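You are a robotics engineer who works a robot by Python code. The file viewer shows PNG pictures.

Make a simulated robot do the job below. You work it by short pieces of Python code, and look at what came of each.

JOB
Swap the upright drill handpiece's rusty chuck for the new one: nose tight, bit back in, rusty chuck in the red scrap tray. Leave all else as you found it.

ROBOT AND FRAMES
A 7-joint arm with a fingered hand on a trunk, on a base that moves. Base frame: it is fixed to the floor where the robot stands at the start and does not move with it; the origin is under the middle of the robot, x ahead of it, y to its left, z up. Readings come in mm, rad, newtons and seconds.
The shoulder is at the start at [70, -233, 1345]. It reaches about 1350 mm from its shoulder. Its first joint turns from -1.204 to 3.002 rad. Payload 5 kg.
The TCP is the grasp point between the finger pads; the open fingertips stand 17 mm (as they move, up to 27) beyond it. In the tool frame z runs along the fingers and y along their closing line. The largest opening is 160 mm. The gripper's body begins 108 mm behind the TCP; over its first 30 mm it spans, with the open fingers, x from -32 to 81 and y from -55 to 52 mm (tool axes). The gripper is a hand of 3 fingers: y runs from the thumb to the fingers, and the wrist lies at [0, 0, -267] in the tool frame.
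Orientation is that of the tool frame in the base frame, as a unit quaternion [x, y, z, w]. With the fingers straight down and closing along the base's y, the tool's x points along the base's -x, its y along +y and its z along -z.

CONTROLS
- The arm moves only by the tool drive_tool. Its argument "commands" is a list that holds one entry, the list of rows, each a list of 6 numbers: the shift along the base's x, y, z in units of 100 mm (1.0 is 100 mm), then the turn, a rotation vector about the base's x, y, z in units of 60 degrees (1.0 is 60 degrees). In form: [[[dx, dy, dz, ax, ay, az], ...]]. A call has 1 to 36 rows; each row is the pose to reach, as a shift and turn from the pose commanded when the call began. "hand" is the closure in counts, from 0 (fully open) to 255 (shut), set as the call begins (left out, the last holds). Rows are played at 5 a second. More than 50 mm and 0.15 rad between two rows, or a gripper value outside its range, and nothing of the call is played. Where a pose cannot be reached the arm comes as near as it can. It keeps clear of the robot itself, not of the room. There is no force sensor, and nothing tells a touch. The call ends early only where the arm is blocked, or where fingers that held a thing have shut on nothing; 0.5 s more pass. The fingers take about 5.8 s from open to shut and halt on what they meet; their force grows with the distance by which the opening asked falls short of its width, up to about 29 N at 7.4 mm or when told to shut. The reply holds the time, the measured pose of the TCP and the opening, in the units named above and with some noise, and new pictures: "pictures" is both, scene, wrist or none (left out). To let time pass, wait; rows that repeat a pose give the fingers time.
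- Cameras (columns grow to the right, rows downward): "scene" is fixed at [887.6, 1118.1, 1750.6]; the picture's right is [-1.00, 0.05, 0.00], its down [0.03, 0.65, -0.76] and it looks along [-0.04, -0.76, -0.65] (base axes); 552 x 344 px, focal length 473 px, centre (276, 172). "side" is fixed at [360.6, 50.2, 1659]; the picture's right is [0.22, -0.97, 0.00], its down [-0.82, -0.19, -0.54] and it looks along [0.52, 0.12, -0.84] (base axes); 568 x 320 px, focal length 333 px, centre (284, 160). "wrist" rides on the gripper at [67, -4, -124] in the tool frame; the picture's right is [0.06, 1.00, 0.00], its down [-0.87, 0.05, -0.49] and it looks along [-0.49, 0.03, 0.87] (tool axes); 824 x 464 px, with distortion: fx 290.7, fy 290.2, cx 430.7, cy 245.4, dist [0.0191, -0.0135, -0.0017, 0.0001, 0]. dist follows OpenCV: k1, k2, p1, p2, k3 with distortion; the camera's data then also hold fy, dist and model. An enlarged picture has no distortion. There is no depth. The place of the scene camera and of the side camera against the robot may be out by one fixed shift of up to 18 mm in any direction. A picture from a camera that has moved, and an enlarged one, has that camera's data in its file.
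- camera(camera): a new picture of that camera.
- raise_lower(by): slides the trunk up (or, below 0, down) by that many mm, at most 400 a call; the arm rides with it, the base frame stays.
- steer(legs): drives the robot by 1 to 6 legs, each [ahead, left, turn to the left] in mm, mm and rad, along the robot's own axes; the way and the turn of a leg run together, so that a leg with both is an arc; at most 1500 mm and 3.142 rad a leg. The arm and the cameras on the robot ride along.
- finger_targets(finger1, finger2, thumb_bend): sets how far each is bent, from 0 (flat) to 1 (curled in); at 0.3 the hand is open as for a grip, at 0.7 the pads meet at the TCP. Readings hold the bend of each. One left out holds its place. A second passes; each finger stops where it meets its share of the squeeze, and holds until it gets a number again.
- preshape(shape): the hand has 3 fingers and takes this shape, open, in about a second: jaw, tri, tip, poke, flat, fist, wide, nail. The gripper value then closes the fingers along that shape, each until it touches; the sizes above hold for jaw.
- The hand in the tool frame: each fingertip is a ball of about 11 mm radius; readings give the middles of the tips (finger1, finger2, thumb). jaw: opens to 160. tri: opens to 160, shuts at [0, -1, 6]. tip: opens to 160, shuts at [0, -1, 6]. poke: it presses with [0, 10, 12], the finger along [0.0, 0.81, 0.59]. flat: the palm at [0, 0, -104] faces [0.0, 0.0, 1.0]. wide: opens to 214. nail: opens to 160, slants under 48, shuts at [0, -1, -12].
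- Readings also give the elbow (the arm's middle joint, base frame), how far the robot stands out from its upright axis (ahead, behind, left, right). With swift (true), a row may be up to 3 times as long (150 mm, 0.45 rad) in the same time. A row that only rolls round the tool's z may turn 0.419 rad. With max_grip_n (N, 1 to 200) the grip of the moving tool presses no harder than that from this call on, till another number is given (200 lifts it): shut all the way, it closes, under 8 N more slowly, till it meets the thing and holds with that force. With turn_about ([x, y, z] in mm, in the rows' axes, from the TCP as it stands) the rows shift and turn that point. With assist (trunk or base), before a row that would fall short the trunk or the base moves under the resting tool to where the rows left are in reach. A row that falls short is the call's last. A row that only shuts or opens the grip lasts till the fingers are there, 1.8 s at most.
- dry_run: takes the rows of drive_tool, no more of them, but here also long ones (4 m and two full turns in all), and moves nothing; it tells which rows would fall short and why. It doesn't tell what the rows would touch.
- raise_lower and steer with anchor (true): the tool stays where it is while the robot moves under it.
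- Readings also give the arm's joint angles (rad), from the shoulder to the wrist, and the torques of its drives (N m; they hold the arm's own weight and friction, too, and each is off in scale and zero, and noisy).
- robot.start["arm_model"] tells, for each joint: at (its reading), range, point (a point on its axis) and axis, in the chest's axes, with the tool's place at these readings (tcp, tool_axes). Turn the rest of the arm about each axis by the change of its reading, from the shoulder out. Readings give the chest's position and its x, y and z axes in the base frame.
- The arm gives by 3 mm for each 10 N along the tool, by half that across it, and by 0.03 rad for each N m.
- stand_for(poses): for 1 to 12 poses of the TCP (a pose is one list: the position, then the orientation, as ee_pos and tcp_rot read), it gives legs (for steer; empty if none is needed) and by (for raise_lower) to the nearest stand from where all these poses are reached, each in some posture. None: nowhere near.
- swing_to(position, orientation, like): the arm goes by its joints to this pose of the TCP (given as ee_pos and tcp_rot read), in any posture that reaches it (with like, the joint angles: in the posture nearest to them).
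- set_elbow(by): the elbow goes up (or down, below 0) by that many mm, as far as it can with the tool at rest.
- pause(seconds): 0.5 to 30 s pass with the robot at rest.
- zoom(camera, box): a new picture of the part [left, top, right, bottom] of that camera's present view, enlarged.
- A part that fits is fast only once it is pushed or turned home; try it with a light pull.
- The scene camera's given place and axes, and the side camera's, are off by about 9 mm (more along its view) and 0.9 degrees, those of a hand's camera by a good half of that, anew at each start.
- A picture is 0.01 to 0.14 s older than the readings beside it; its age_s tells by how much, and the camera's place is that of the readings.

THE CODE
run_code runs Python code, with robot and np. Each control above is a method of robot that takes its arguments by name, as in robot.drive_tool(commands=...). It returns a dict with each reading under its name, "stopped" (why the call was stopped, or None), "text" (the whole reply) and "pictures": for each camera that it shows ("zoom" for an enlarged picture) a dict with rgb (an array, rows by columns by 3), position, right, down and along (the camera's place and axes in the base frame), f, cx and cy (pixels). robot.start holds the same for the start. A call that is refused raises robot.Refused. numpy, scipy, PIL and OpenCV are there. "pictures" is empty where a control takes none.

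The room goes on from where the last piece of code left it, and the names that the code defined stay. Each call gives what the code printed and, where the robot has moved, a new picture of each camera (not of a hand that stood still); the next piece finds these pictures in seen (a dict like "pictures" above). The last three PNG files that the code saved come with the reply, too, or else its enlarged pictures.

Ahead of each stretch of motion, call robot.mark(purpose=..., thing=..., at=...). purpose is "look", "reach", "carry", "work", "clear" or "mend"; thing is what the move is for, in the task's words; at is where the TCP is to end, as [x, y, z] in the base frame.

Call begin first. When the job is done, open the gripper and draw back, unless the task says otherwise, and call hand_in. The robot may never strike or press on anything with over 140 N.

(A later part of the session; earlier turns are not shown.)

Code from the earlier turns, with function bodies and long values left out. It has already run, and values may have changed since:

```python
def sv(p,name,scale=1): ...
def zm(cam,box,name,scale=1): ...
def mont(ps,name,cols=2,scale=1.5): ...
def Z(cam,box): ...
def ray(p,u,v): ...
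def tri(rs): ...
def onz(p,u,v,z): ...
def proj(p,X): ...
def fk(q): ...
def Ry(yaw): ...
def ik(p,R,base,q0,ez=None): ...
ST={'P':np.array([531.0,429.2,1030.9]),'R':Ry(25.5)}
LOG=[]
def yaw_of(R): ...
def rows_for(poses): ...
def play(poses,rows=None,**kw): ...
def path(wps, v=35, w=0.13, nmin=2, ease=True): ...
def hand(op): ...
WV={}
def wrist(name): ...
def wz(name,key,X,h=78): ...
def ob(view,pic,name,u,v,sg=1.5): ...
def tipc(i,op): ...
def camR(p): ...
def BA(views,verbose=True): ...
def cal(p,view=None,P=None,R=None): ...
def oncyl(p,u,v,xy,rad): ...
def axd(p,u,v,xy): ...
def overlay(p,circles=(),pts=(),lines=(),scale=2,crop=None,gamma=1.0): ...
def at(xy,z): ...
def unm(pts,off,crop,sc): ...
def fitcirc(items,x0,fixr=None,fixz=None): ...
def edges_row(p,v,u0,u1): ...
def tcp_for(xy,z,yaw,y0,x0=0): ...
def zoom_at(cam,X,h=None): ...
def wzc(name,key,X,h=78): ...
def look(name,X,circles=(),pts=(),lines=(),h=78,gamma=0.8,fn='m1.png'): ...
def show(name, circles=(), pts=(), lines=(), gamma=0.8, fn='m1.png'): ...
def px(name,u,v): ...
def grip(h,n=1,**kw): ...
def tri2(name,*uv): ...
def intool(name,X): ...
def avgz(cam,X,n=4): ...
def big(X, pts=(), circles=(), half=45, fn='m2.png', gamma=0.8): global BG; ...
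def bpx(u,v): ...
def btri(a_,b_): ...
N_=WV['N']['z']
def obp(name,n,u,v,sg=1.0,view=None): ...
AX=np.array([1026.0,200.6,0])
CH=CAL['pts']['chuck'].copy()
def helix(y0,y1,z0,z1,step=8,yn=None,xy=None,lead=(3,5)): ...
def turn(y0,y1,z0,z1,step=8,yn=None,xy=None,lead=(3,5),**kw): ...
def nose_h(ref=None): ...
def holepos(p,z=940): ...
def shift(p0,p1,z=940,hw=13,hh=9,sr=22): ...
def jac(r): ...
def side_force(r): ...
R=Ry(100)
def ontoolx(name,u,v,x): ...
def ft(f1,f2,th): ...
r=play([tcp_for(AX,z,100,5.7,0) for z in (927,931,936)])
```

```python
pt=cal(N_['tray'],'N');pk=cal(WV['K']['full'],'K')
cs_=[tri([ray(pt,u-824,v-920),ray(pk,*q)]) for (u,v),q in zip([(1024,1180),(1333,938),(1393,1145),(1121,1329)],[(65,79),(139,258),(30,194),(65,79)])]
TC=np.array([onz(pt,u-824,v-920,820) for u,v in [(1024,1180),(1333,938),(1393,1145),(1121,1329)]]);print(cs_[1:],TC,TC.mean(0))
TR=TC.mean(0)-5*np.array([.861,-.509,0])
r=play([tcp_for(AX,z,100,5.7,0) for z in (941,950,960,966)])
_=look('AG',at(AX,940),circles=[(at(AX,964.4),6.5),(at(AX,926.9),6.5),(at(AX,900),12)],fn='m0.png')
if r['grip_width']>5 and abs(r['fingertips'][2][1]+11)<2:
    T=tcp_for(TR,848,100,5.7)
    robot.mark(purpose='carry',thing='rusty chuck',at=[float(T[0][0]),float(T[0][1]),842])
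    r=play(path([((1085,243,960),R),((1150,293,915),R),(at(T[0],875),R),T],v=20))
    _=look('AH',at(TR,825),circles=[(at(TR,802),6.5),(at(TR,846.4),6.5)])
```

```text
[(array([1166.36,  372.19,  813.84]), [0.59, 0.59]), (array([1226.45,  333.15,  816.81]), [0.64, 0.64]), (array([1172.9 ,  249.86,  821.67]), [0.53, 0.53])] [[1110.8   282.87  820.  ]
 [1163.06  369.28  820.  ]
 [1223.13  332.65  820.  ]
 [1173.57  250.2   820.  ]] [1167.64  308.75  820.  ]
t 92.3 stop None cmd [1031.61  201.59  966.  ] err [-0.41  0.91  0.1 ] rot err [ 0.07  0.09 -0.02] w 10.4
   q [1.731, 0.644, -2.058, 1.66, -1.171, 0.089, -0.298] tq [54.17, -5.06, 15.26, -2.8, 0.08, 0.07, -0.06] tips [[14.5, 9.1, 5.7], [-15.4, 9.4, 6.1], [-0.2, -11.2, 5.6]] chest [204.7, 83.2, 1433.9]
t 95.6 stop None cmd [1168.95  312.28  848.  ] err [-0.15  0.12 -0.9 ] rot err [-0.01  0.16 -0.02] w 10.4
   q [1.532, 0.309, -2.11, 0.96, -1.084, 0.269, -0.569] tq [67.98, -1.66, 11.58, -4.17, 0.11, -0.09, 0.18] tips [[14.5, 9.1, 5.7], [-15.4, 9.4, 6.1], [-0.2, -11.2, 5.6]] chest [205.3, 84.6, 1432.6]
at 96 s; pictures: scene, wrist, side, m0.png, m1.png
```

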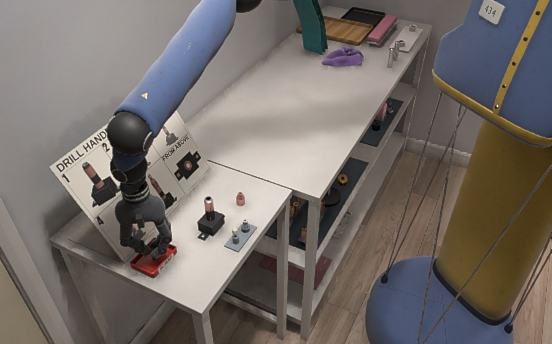

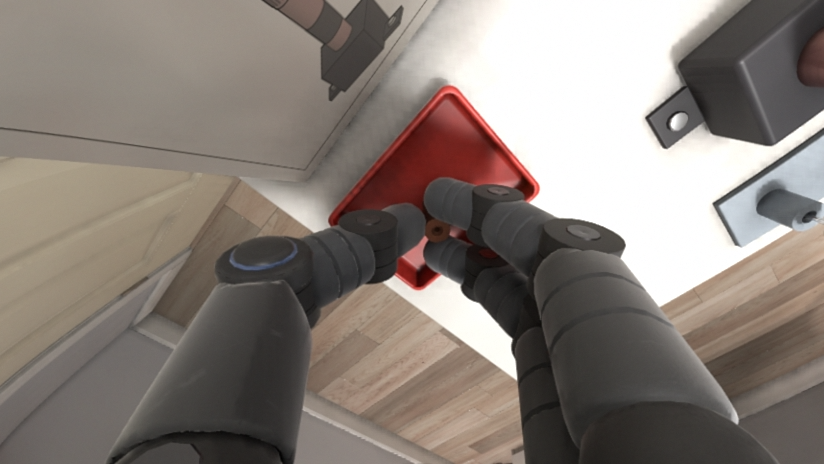

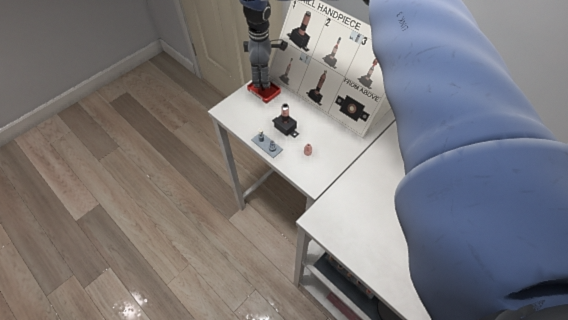

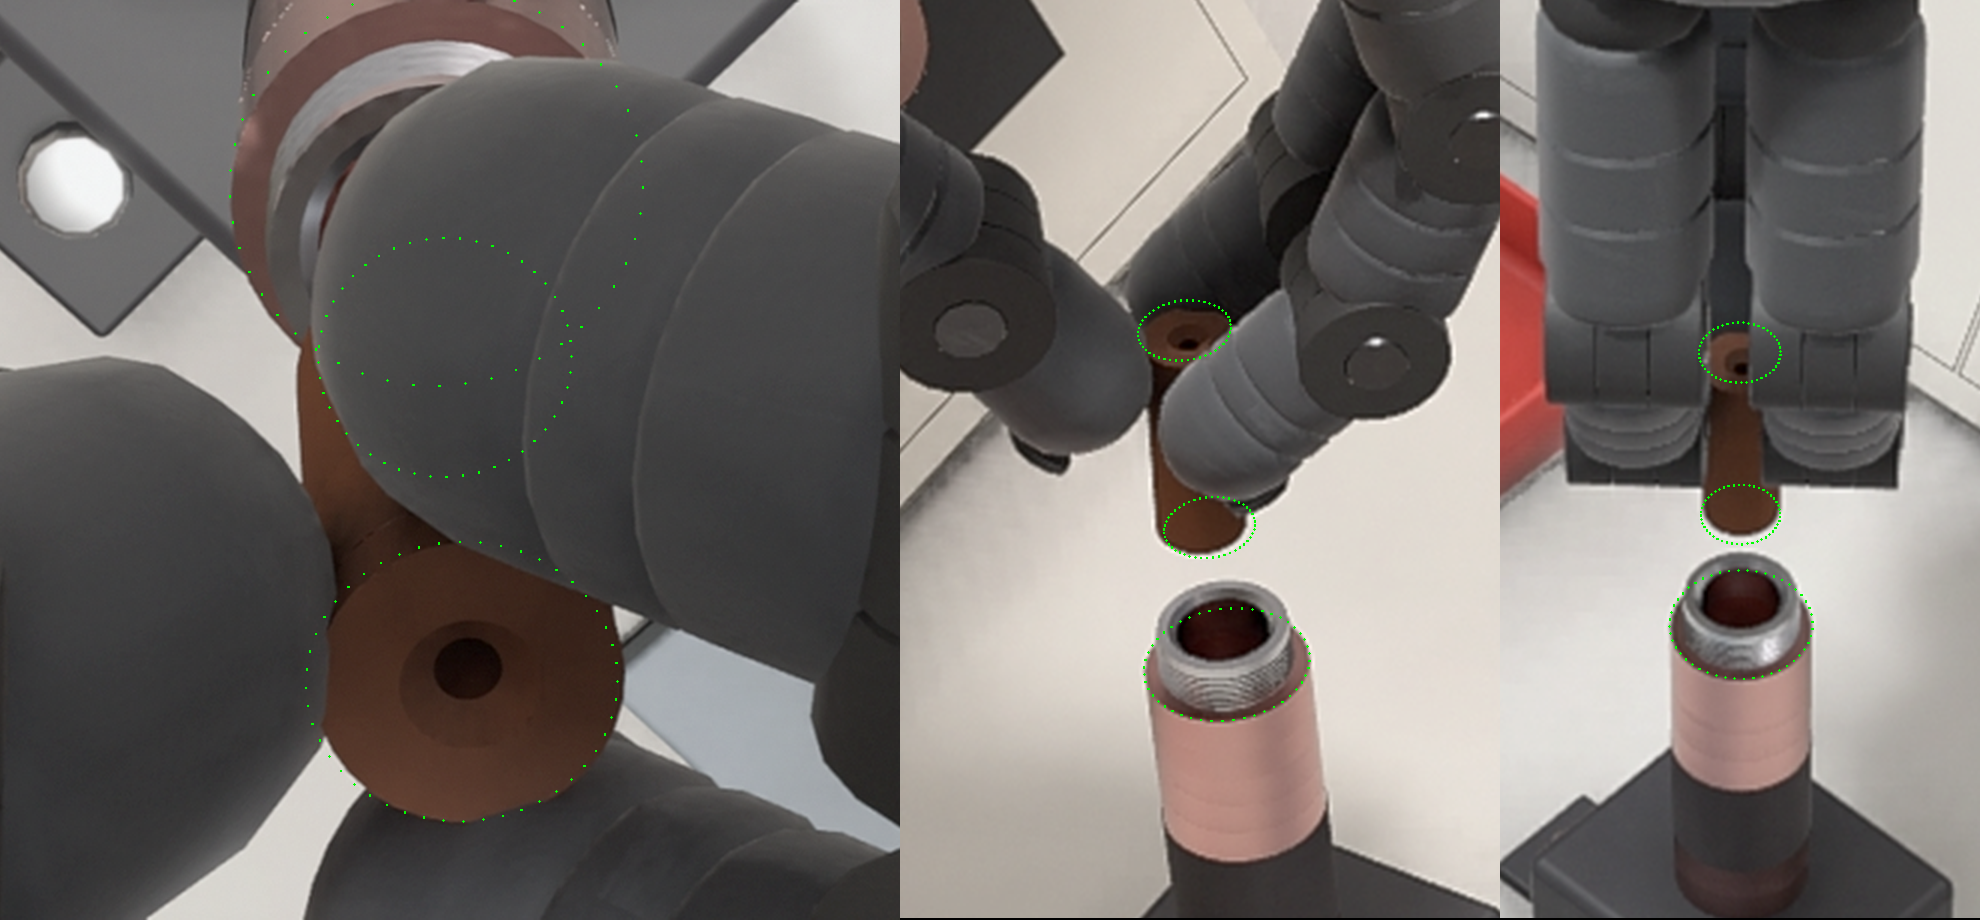

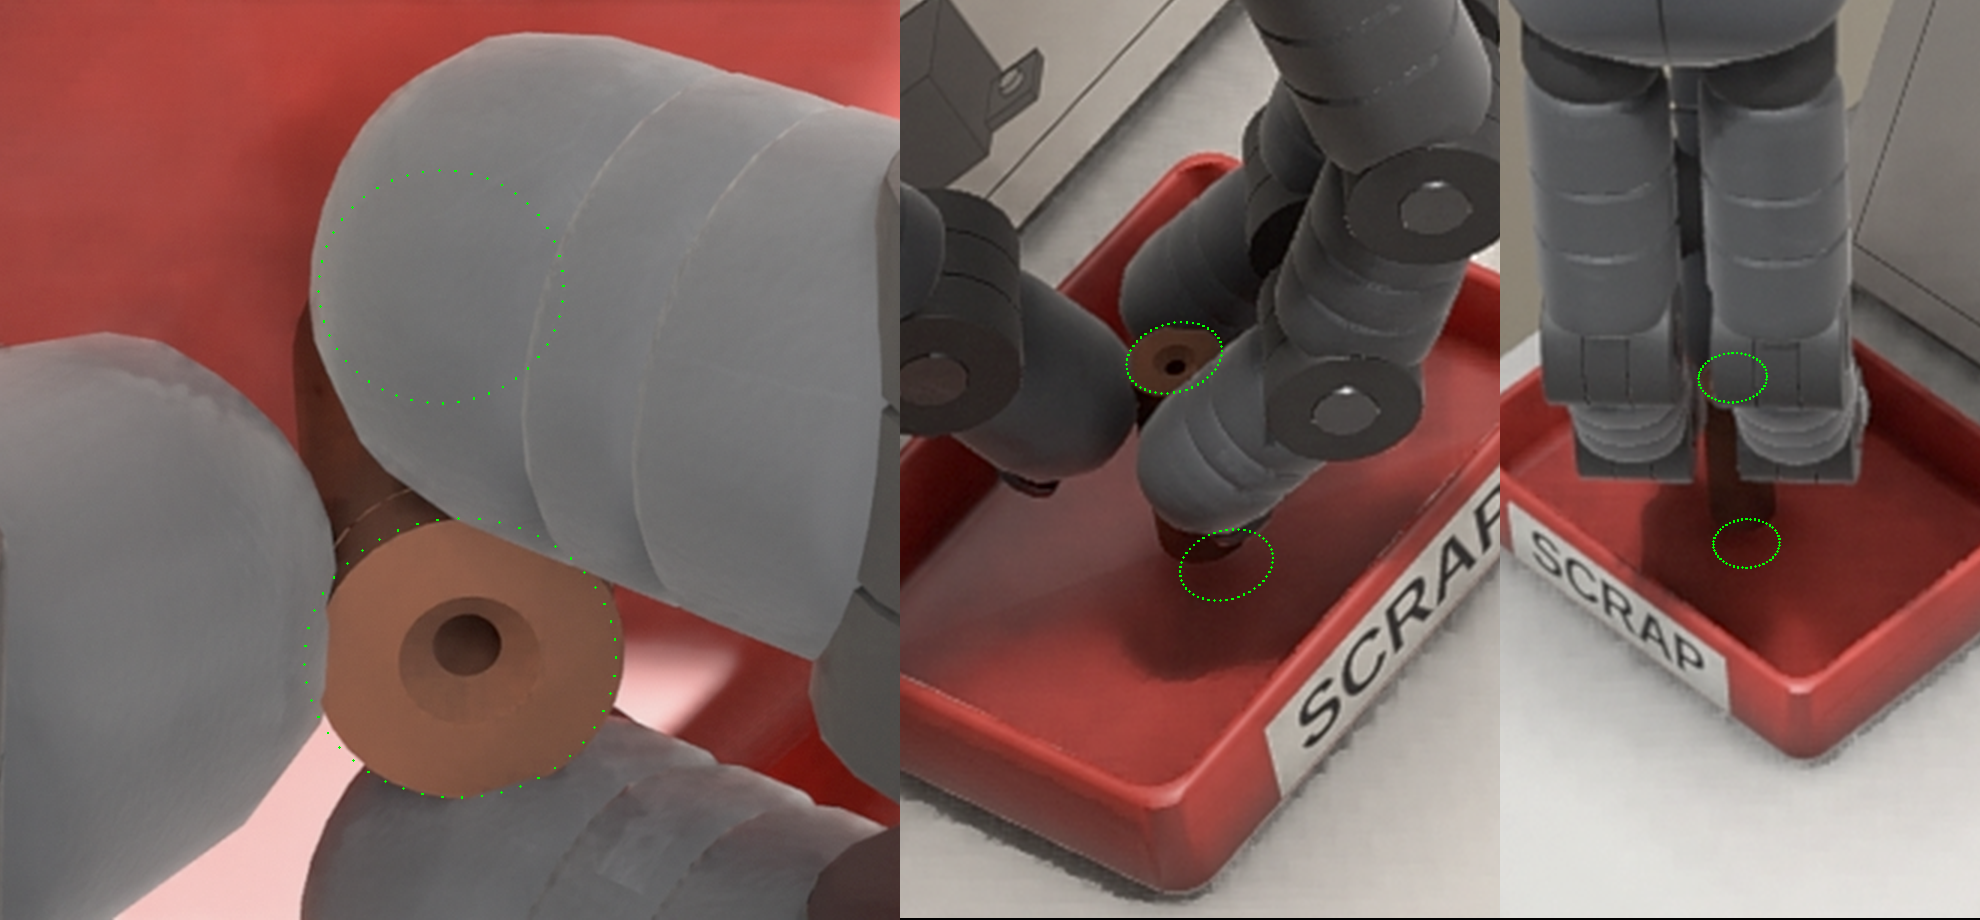

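```python
r=play([(at(ST['P'],z),R) for z in (844,841.7)])
robot.mark(purpose='clear',thing='rusty chuck',at=[1160,305,900])
r=ft(0.58,0.66,0.645)
_=look('AI',at(TR,820),circles=[(at(TR,802),6.5)],h=120)
```

```text
t 96.3 stop None cmd [1168.95  312.28  841.7 ] err [-1.55  0.72 -0.7 ] rot err [-0.01  0.16 -0.02] w 9.9
   q [1.524, 0.305, -2.11, 0.955, -1.079, 0.267, -0.571] tq [64.22, -2.48, 11.71, -4.0, 0.04, -0.12, 0.12] tips [[14.5, 9.1, 5.7], [-15.4, 9.4, 6.1], [-0.2, -11.2, 5.6]] chest [205.3, 84.9, 1432.6]
t 97.6 None w 20.2 bend [0.68, 0.67, 0.67] tips [[15.1, 14.2, 6.0], [-15.5, 15.7, 6.1], [0.1, -16.8, 5.0]] side [ 0.   -0.09]
at 98 s; pictures: scene, wrist, side, m1.png
```

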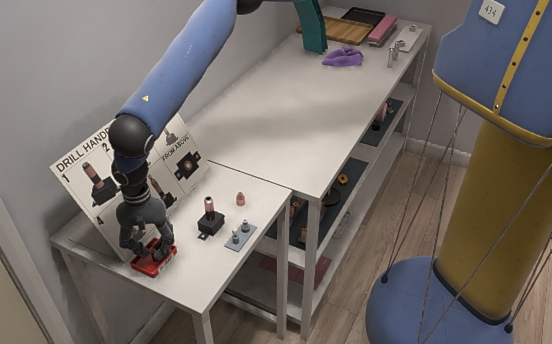

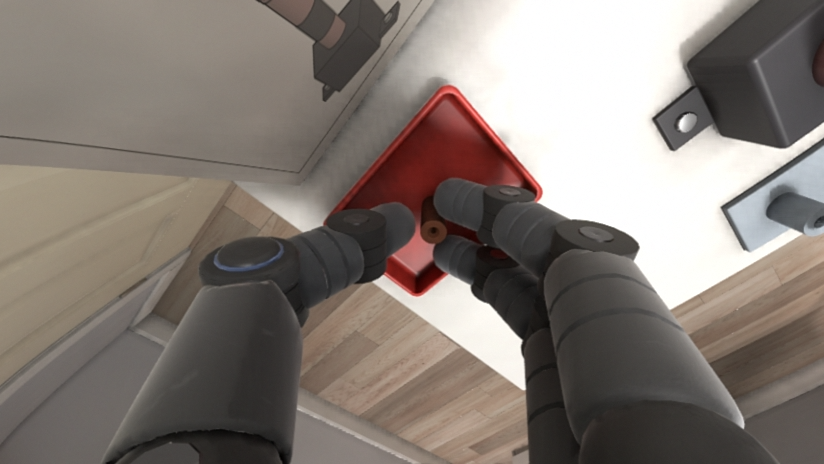

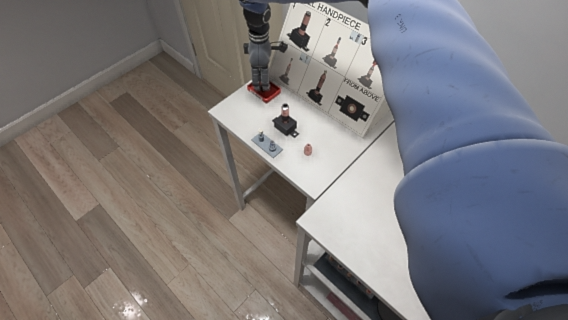

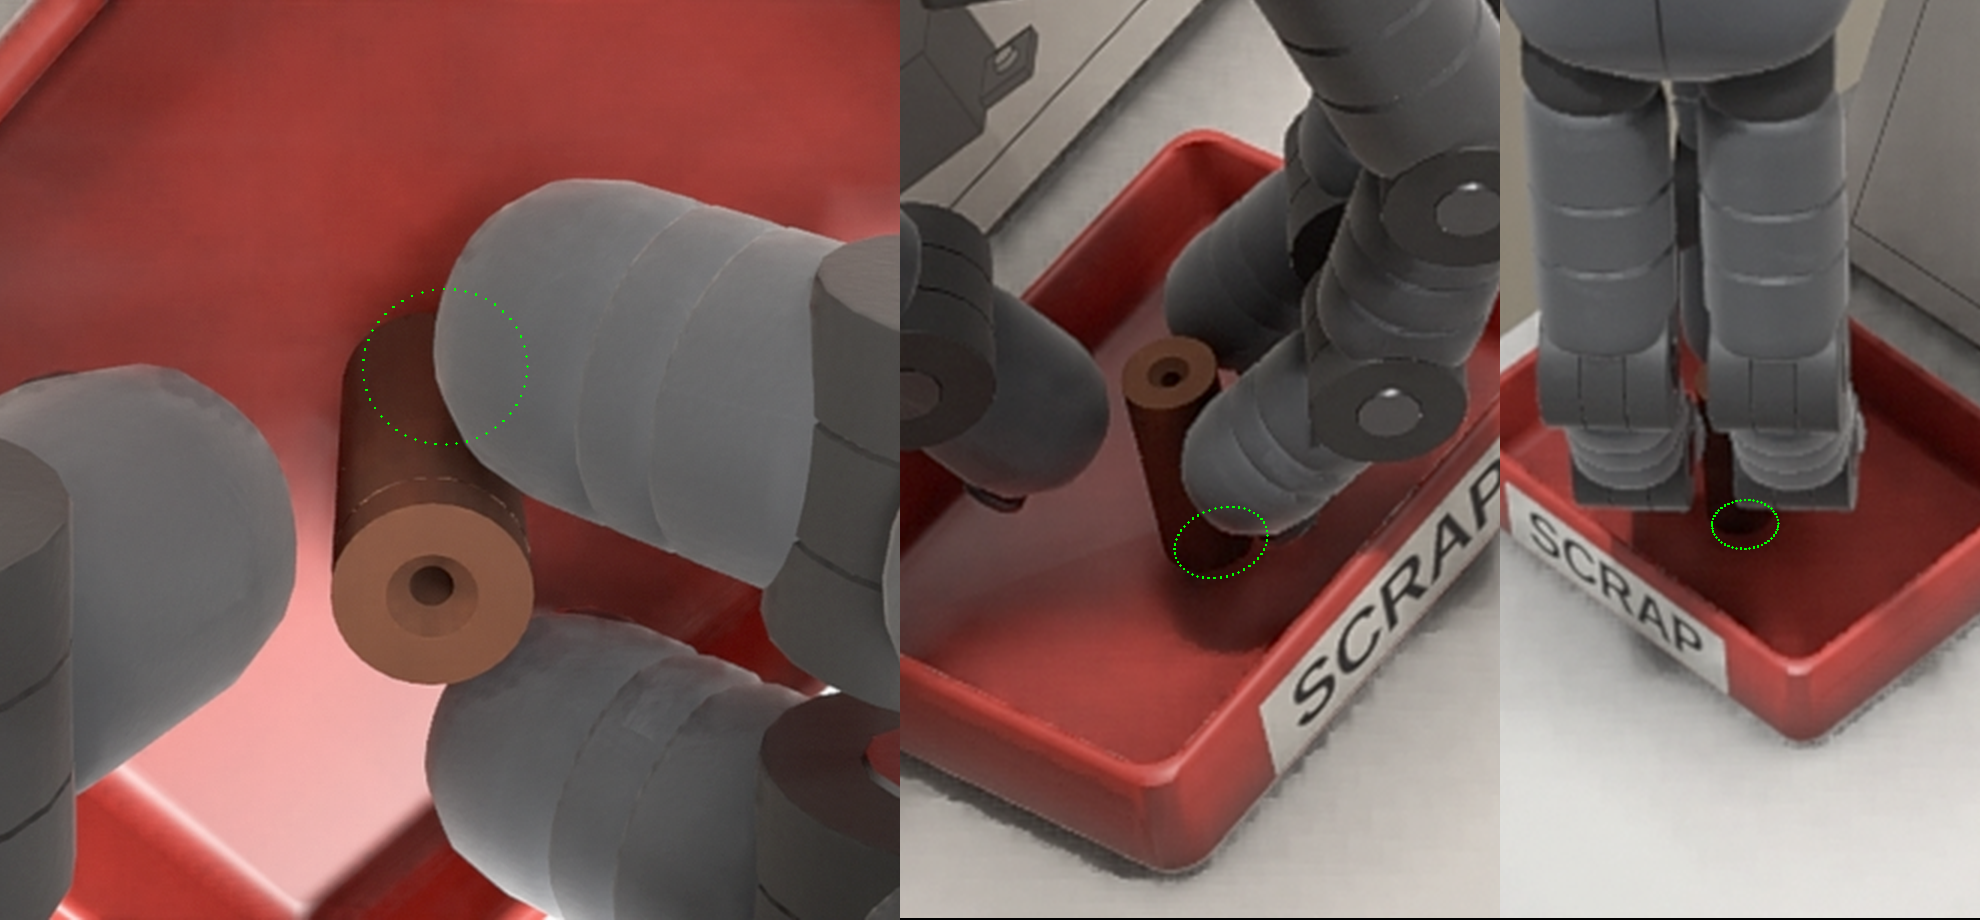

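```python
T=tcp_for(CH,866,100,5.7)
robot.mark(purpose='reach',thing='new chuck',at=[float(T[0][0]),float(T[0][1]),840])
r=play(path([(at(ST['P'],868),R),((1140,302,912),R),((1050,268,938),R),((975,236,925),R),((942,223,892),R),T],v=26),hand=hand(16))
_=look('AJ',at(CH,842),circles=[(CH,6.5)])
mont([zoom_at('scene',at(TR,815)),zoom_at('side',at(TR,815))],'m2.png',scale=1.2)
```

```text
t 101.6 stop None cmd [938.37 221.41 866.  ] err [-0.67  1.79 -1.1 ] rot err [-0.01  0.16 -0.02] w 15.7
   q [1.588, 0.606, -2.059, 1.763, -1.098, -0.079, -0.164] tq [53.43, -3.48, 15.29, 0.26, 0.03, 0.0, 0.23] tips [[15.5, 18.1, 5.7], [-15.4, 17.7, 6.0], [0.4, -19.5, 5.2]] chest [203.9, 83.2, 1436.2]
at 102 s; pictures: scene, wrist, side, m1.png, m2.png
```

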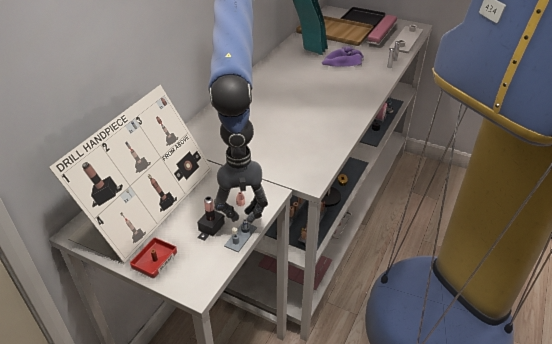

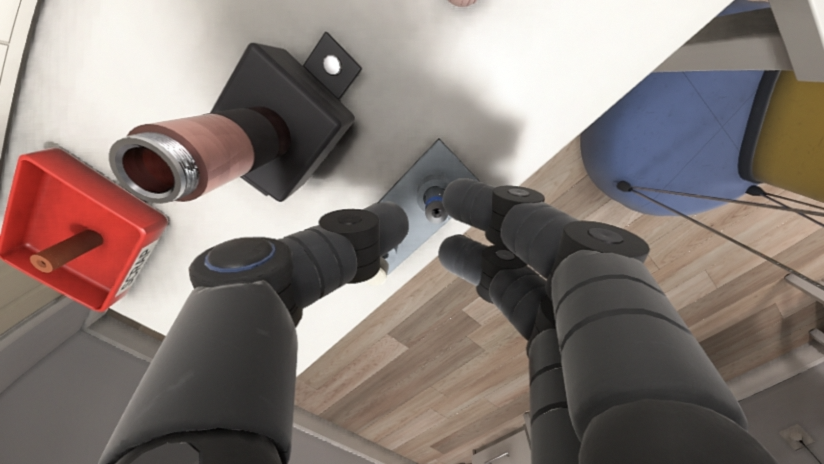

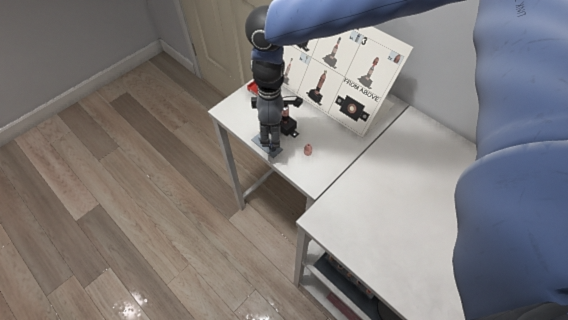

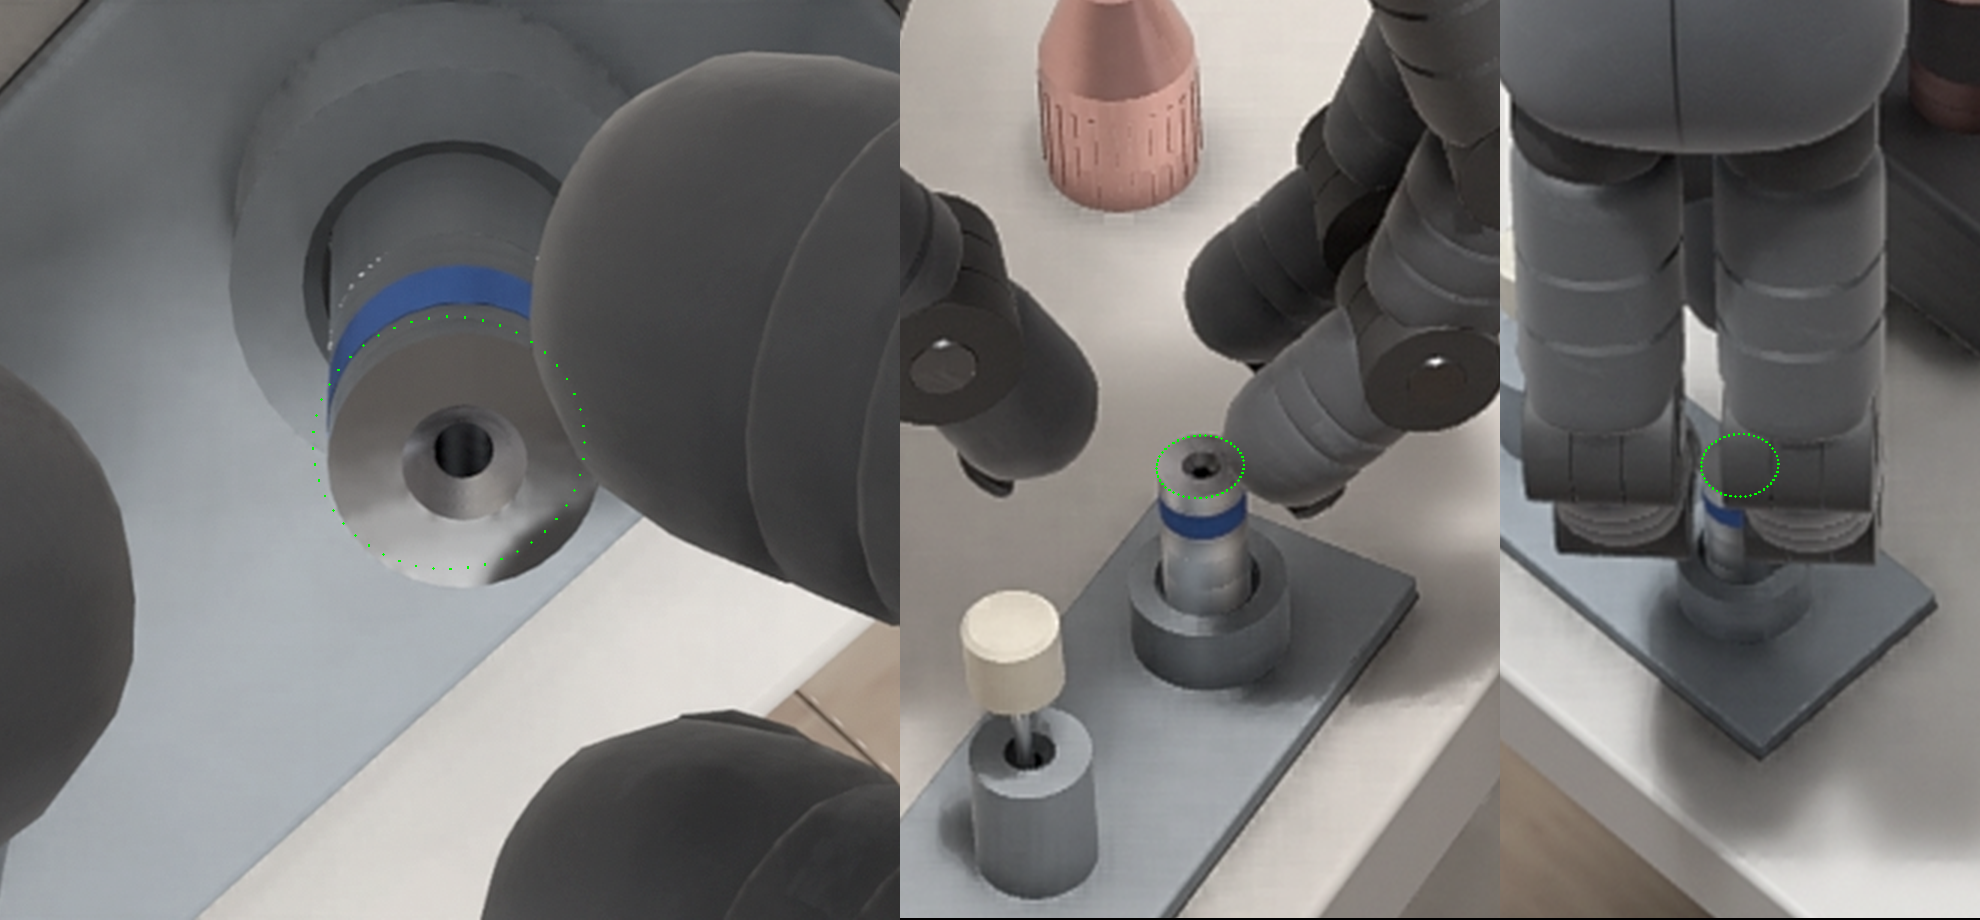

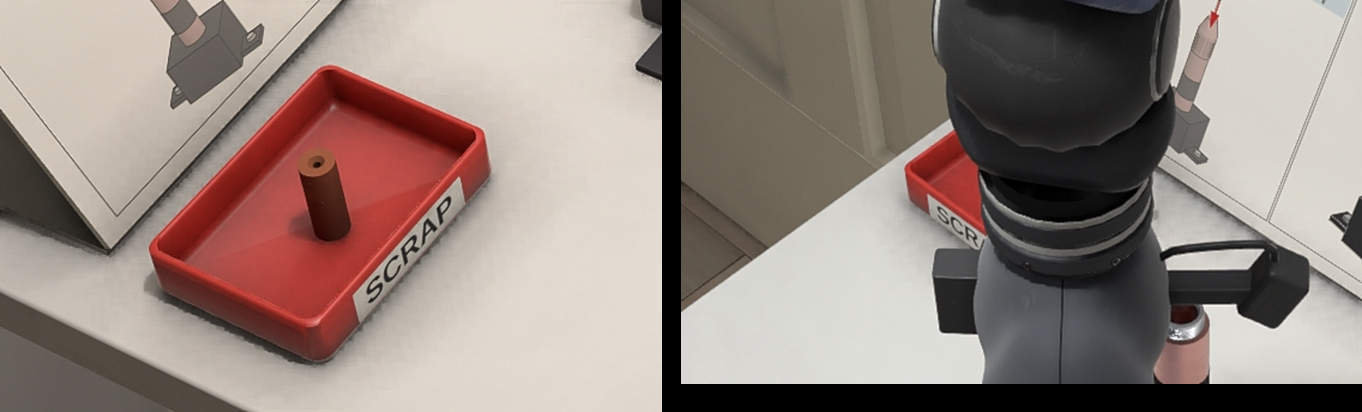

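```python
r=play(path([tcp_for(CH,840.5,100,4.8,0.6)],v=10))
_=look('AK',at(CH,835),circles=[(CH,6.5)],fn='m0.png')
r=ft(0.70,0.70,0.70)
_=look('AL',at(CH,835),circles=[(CH,6.5)])
```

```text
t 102.9 stop None cmd [937.38 221.85 840.5 ] err [-0.68  0.75 -0.2 ] rot err [-0.01  0.16 -0.02] w 15.7
   q [1.564, 0.592, -2.08, 1.738, -1.066, -0.093, -0.175] tq [54.79, -2.12, 14.24, 0.18, 0.12, -0.14, 0.11] tips [[15.5, 18.1, 5.7], [-15.4, 17.7, 6.0], [0.4, -19.5, 5.2]] chest [204.0, 83.2, 1436.0]
t 104.2 None w 13.1 bend [0.7, 0.7, 0.7] tips [[15.4, 11.3, 7.5], [-14.7, 12.1, 5.5], [0.4, -12.1, 4.5]] side [ 0.37 -0.14]
at 104 s; pictures: scene, wrist, side, m0.png, m1.png
```

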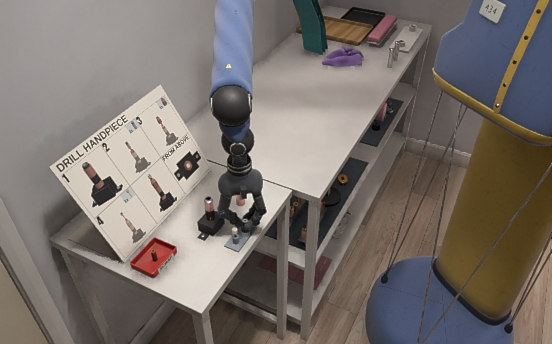

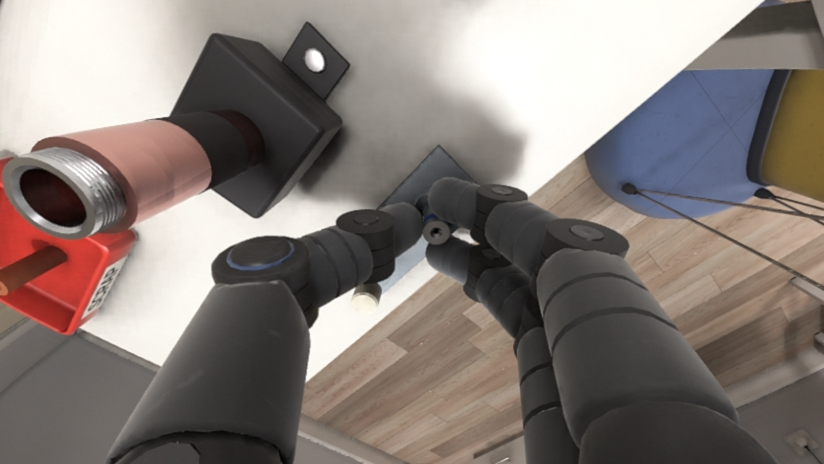

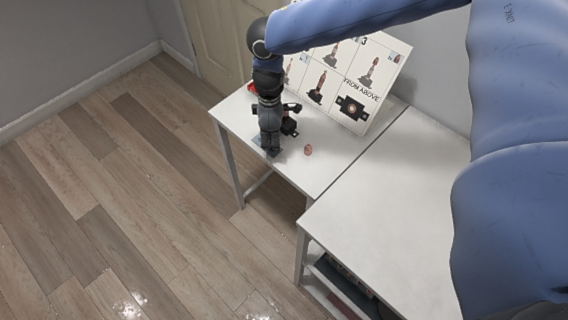

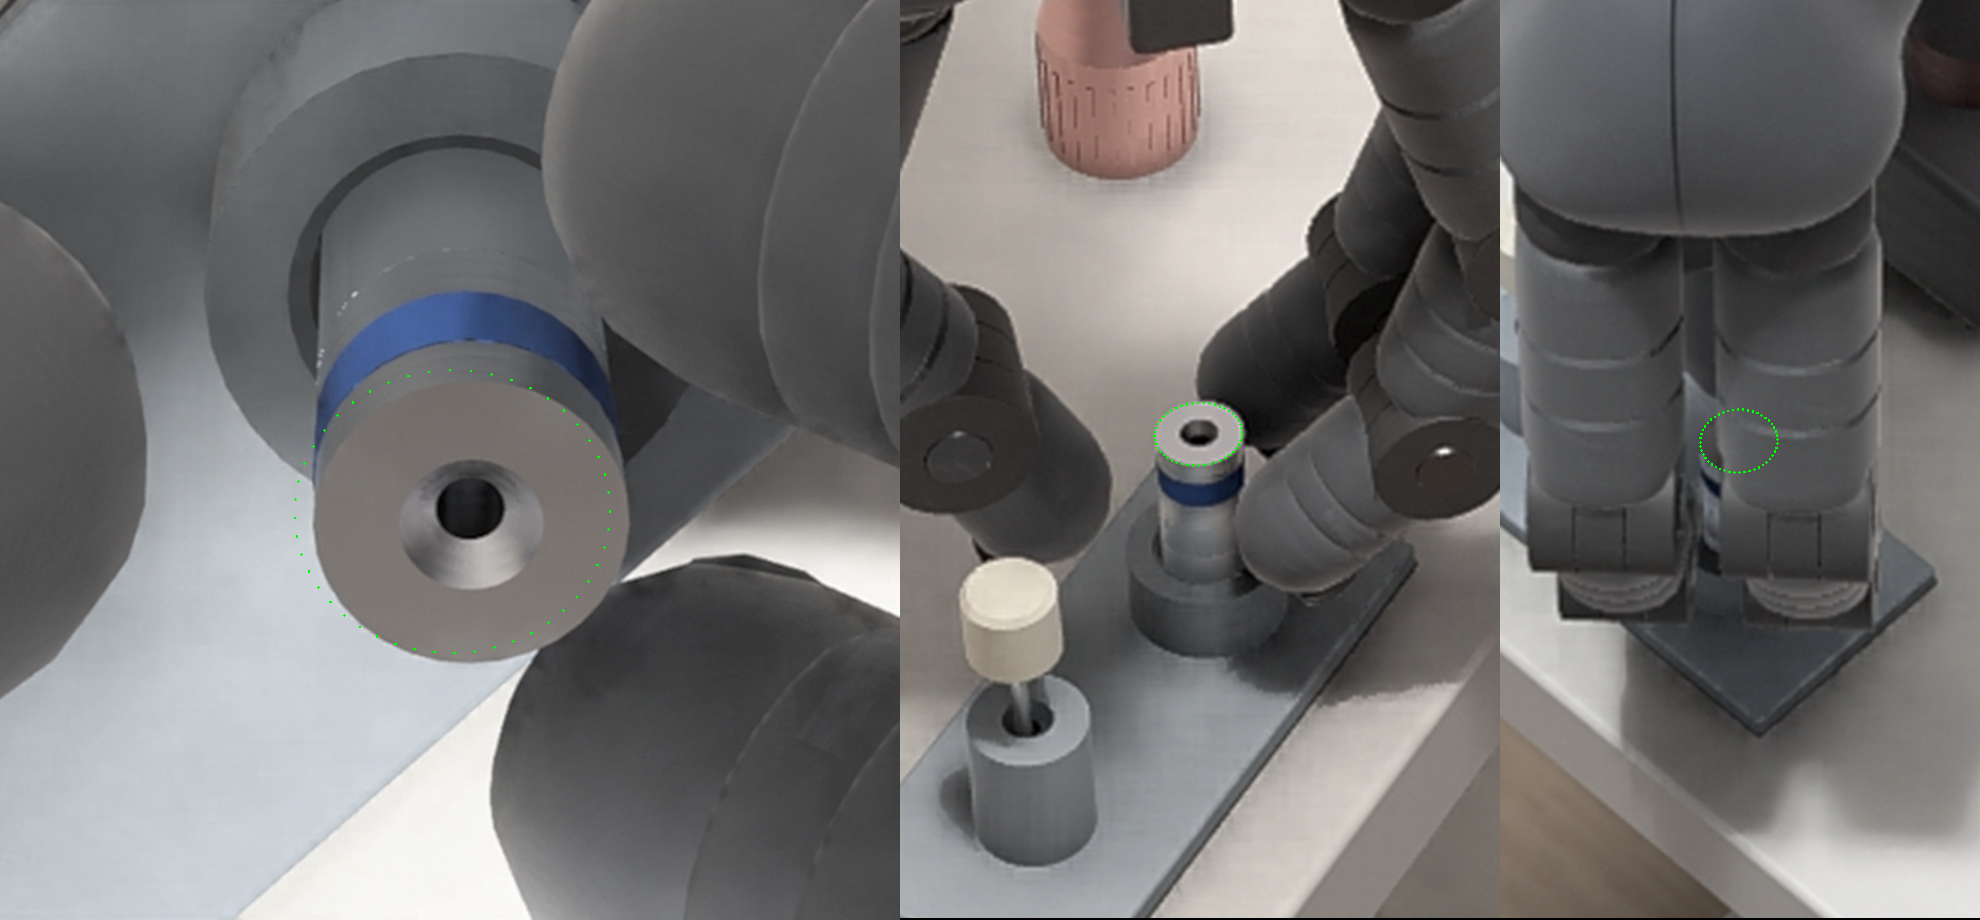

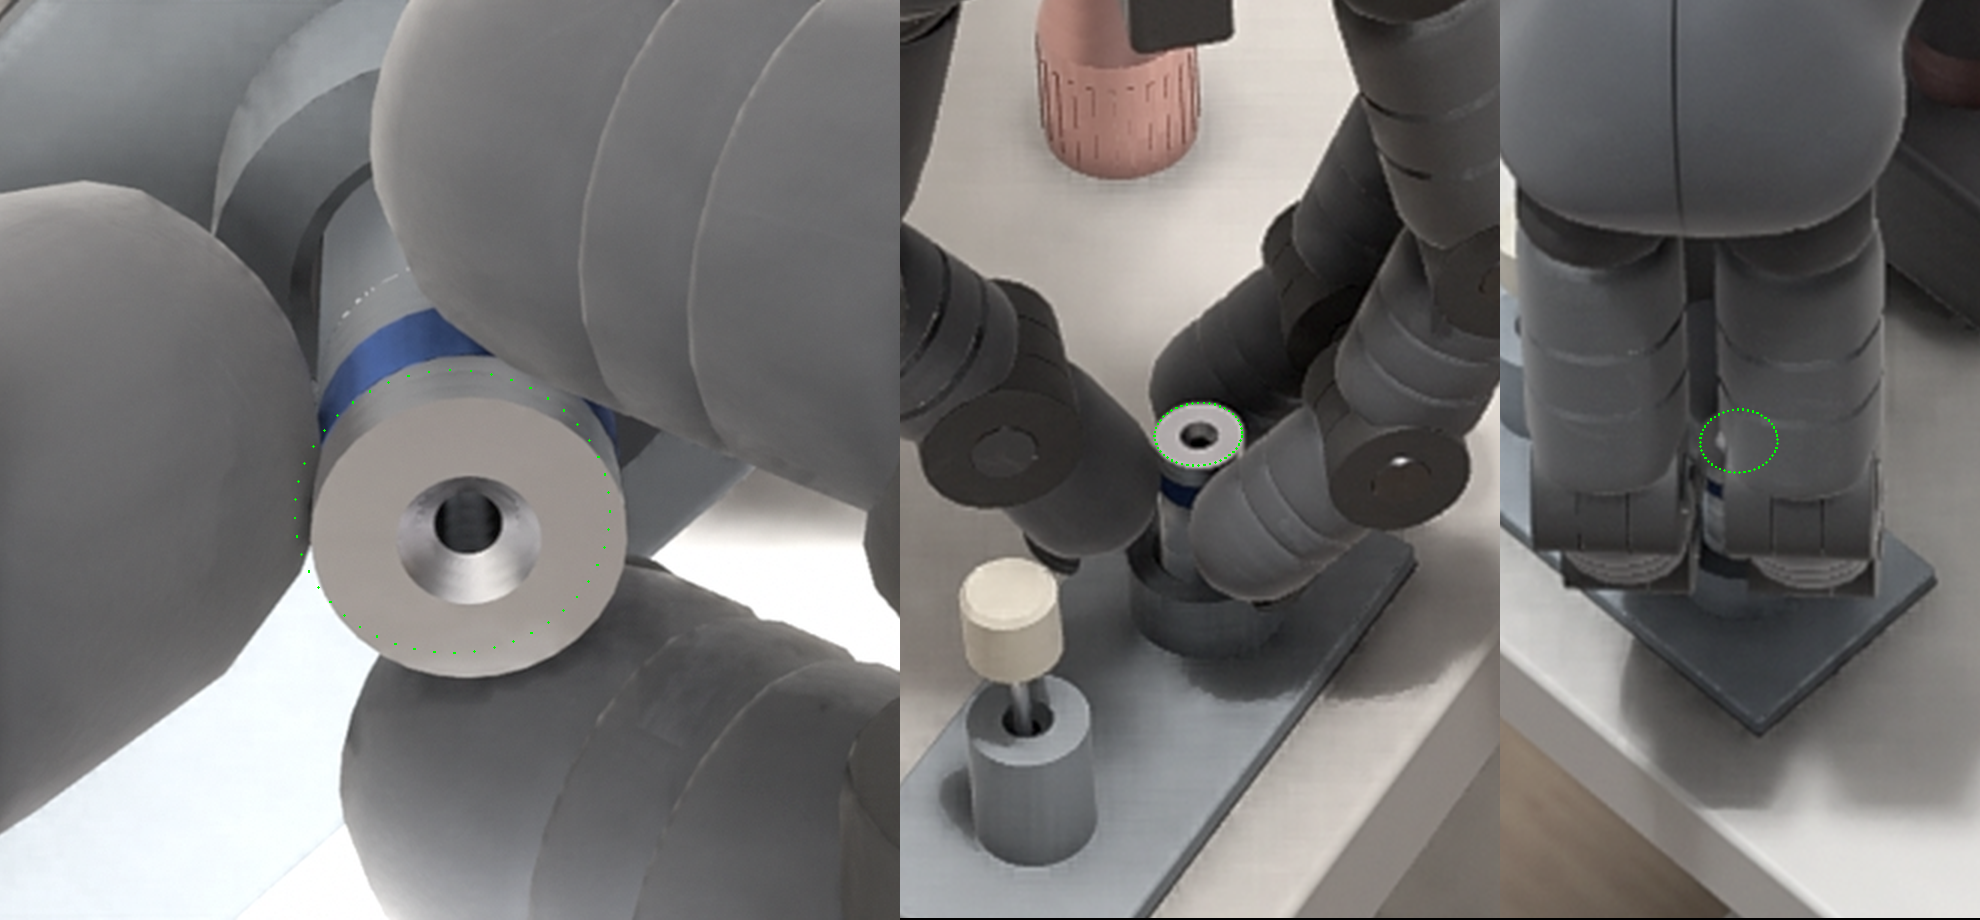

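```python
robot.mark(purpose='carry',thing='new chuck',at=[1031.6,201.6,926])
P=ST['P'].copy()
r=play([(at(P,z),R) for z in (840.8,841.8,844.5,849)]);print(r['bend'])
_=look('AM',at(CH,842),circles=[(at(CH,848.8),6.5)])
```

```text
t 105.5 stop None cmd [937.38 221.85 849.  ] err [-0.98  0.05 -0.6 ] rot err [-0.01  0.16 -0.02] w 11.8
   q [1.574, 0.597, -2.075, 1.751, -1.075, -0.089, -0.169] tq [53.12, -3.42, 14.85, 0.45, 0.18, 0.14, 0.14] tips [[14.9, 10.1, 6.5], [-14.7, 11.2, 6.2], [0.4, -12.1, 4.5]] chest [203.8, 83.1, 1436.0]
[0.7, 0.7, 0.7]
at 105 s; pictures: scene, wrist, side, m1.png
```

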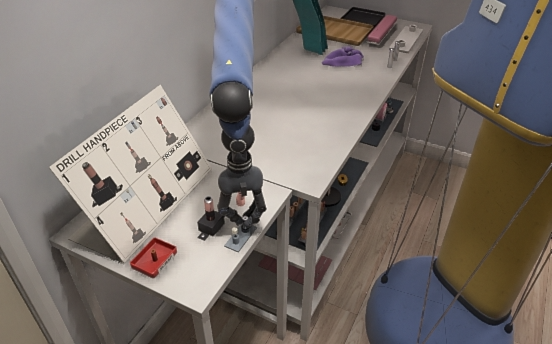

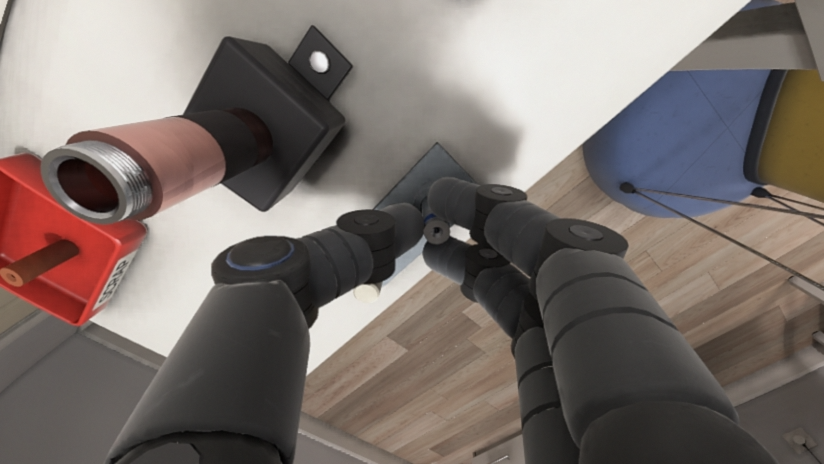

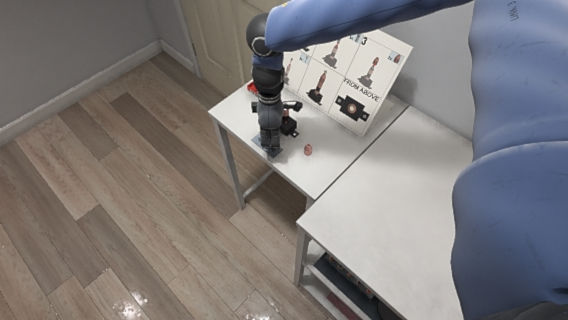

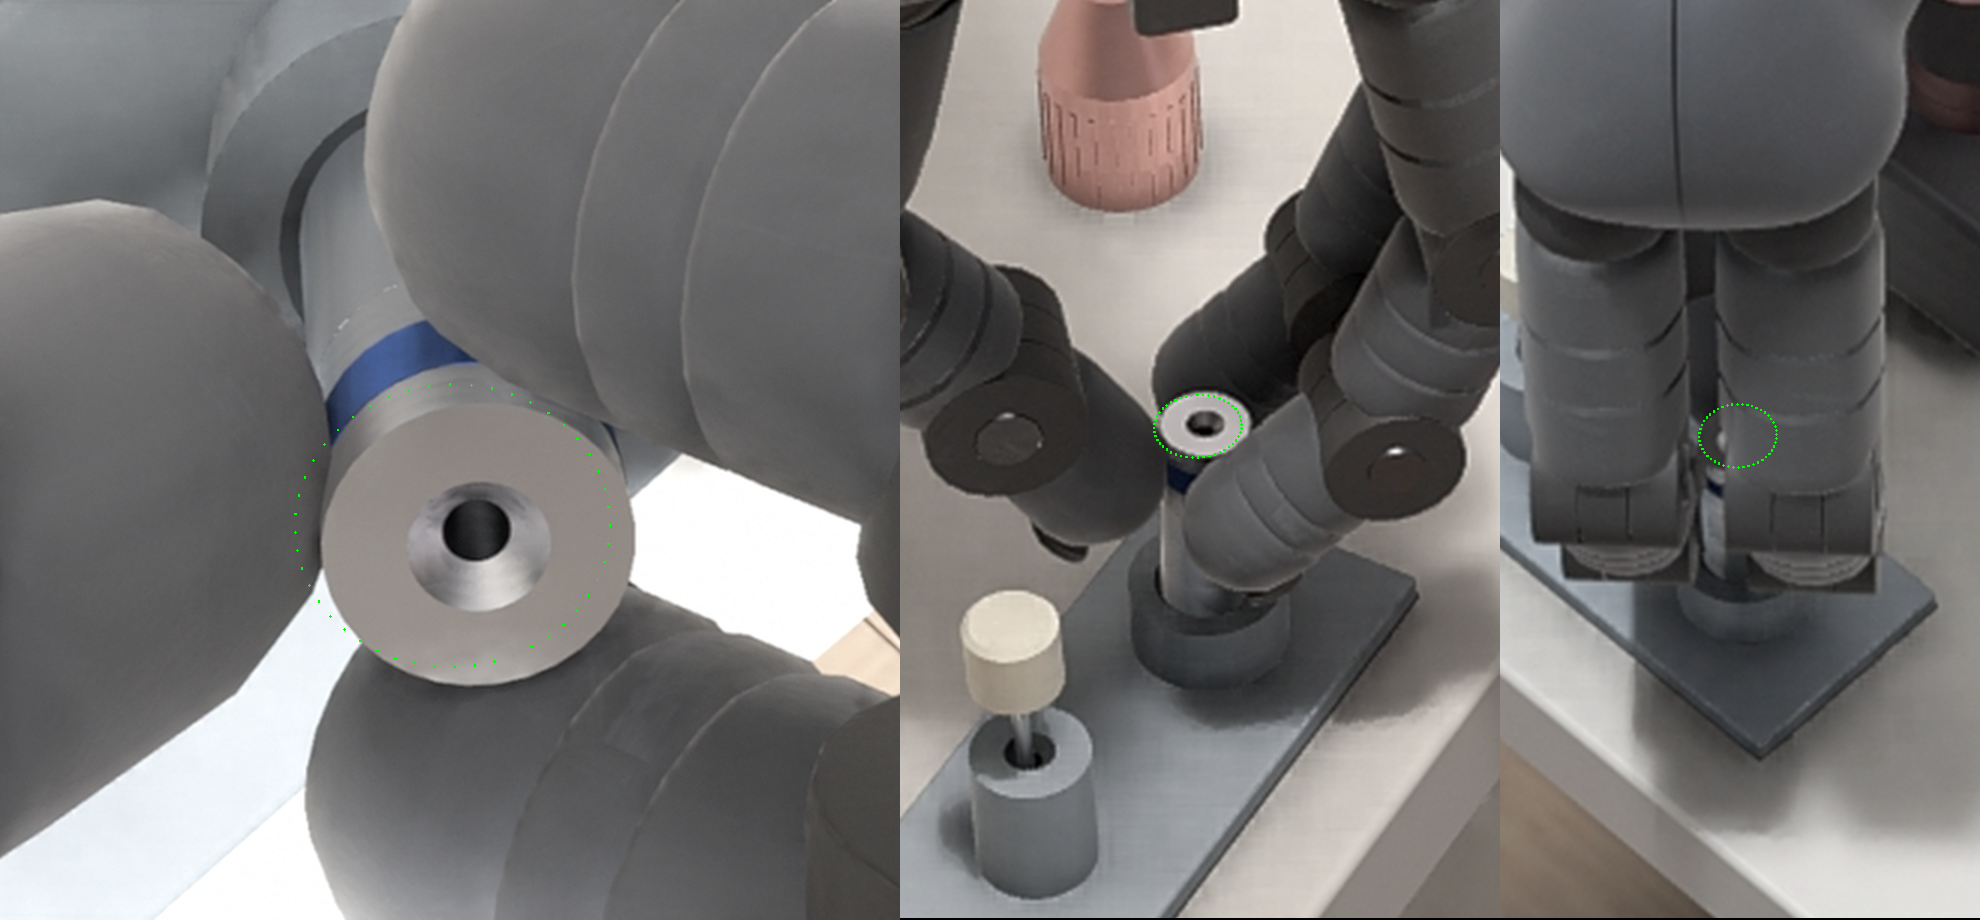

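```python
T=tcp_for(AX,954,100,4.5,0)
r=play(path([(at(P,880),R),((950,219,925),R),((985,211,962),R),((1022,203,966),R),T],v=17))
_=look('AN',at(AX,930),circles=[(at(AX,953.8),6.5),(at(AX,917.8),6.5),(at(AX,907.9),9.7)])
big(at(AX,915),half=50)
```

```text
t 108.4 stop None cmd [1030.43  201.38  954.  ] err [0.97 0.72 0.9 ] rot err [-0.03  0.32 -0.02] w 11.3
   q [1.712, 0.642, -2.054, 1.648, -1.168, 0.08, -0.304] tq [57.22, -4.46, 15.69, -1.18, 0.12, -0.04, 0.18] tips [[14.9, 10.1, 6.5], [-15.0, 11.7, 6.5], [0.4, -11.0, 5.8]] chest [204.4, 83.0, 1436.0]
at 108 s; pictures: scene, wrist, side, m1.png, m2.png
```

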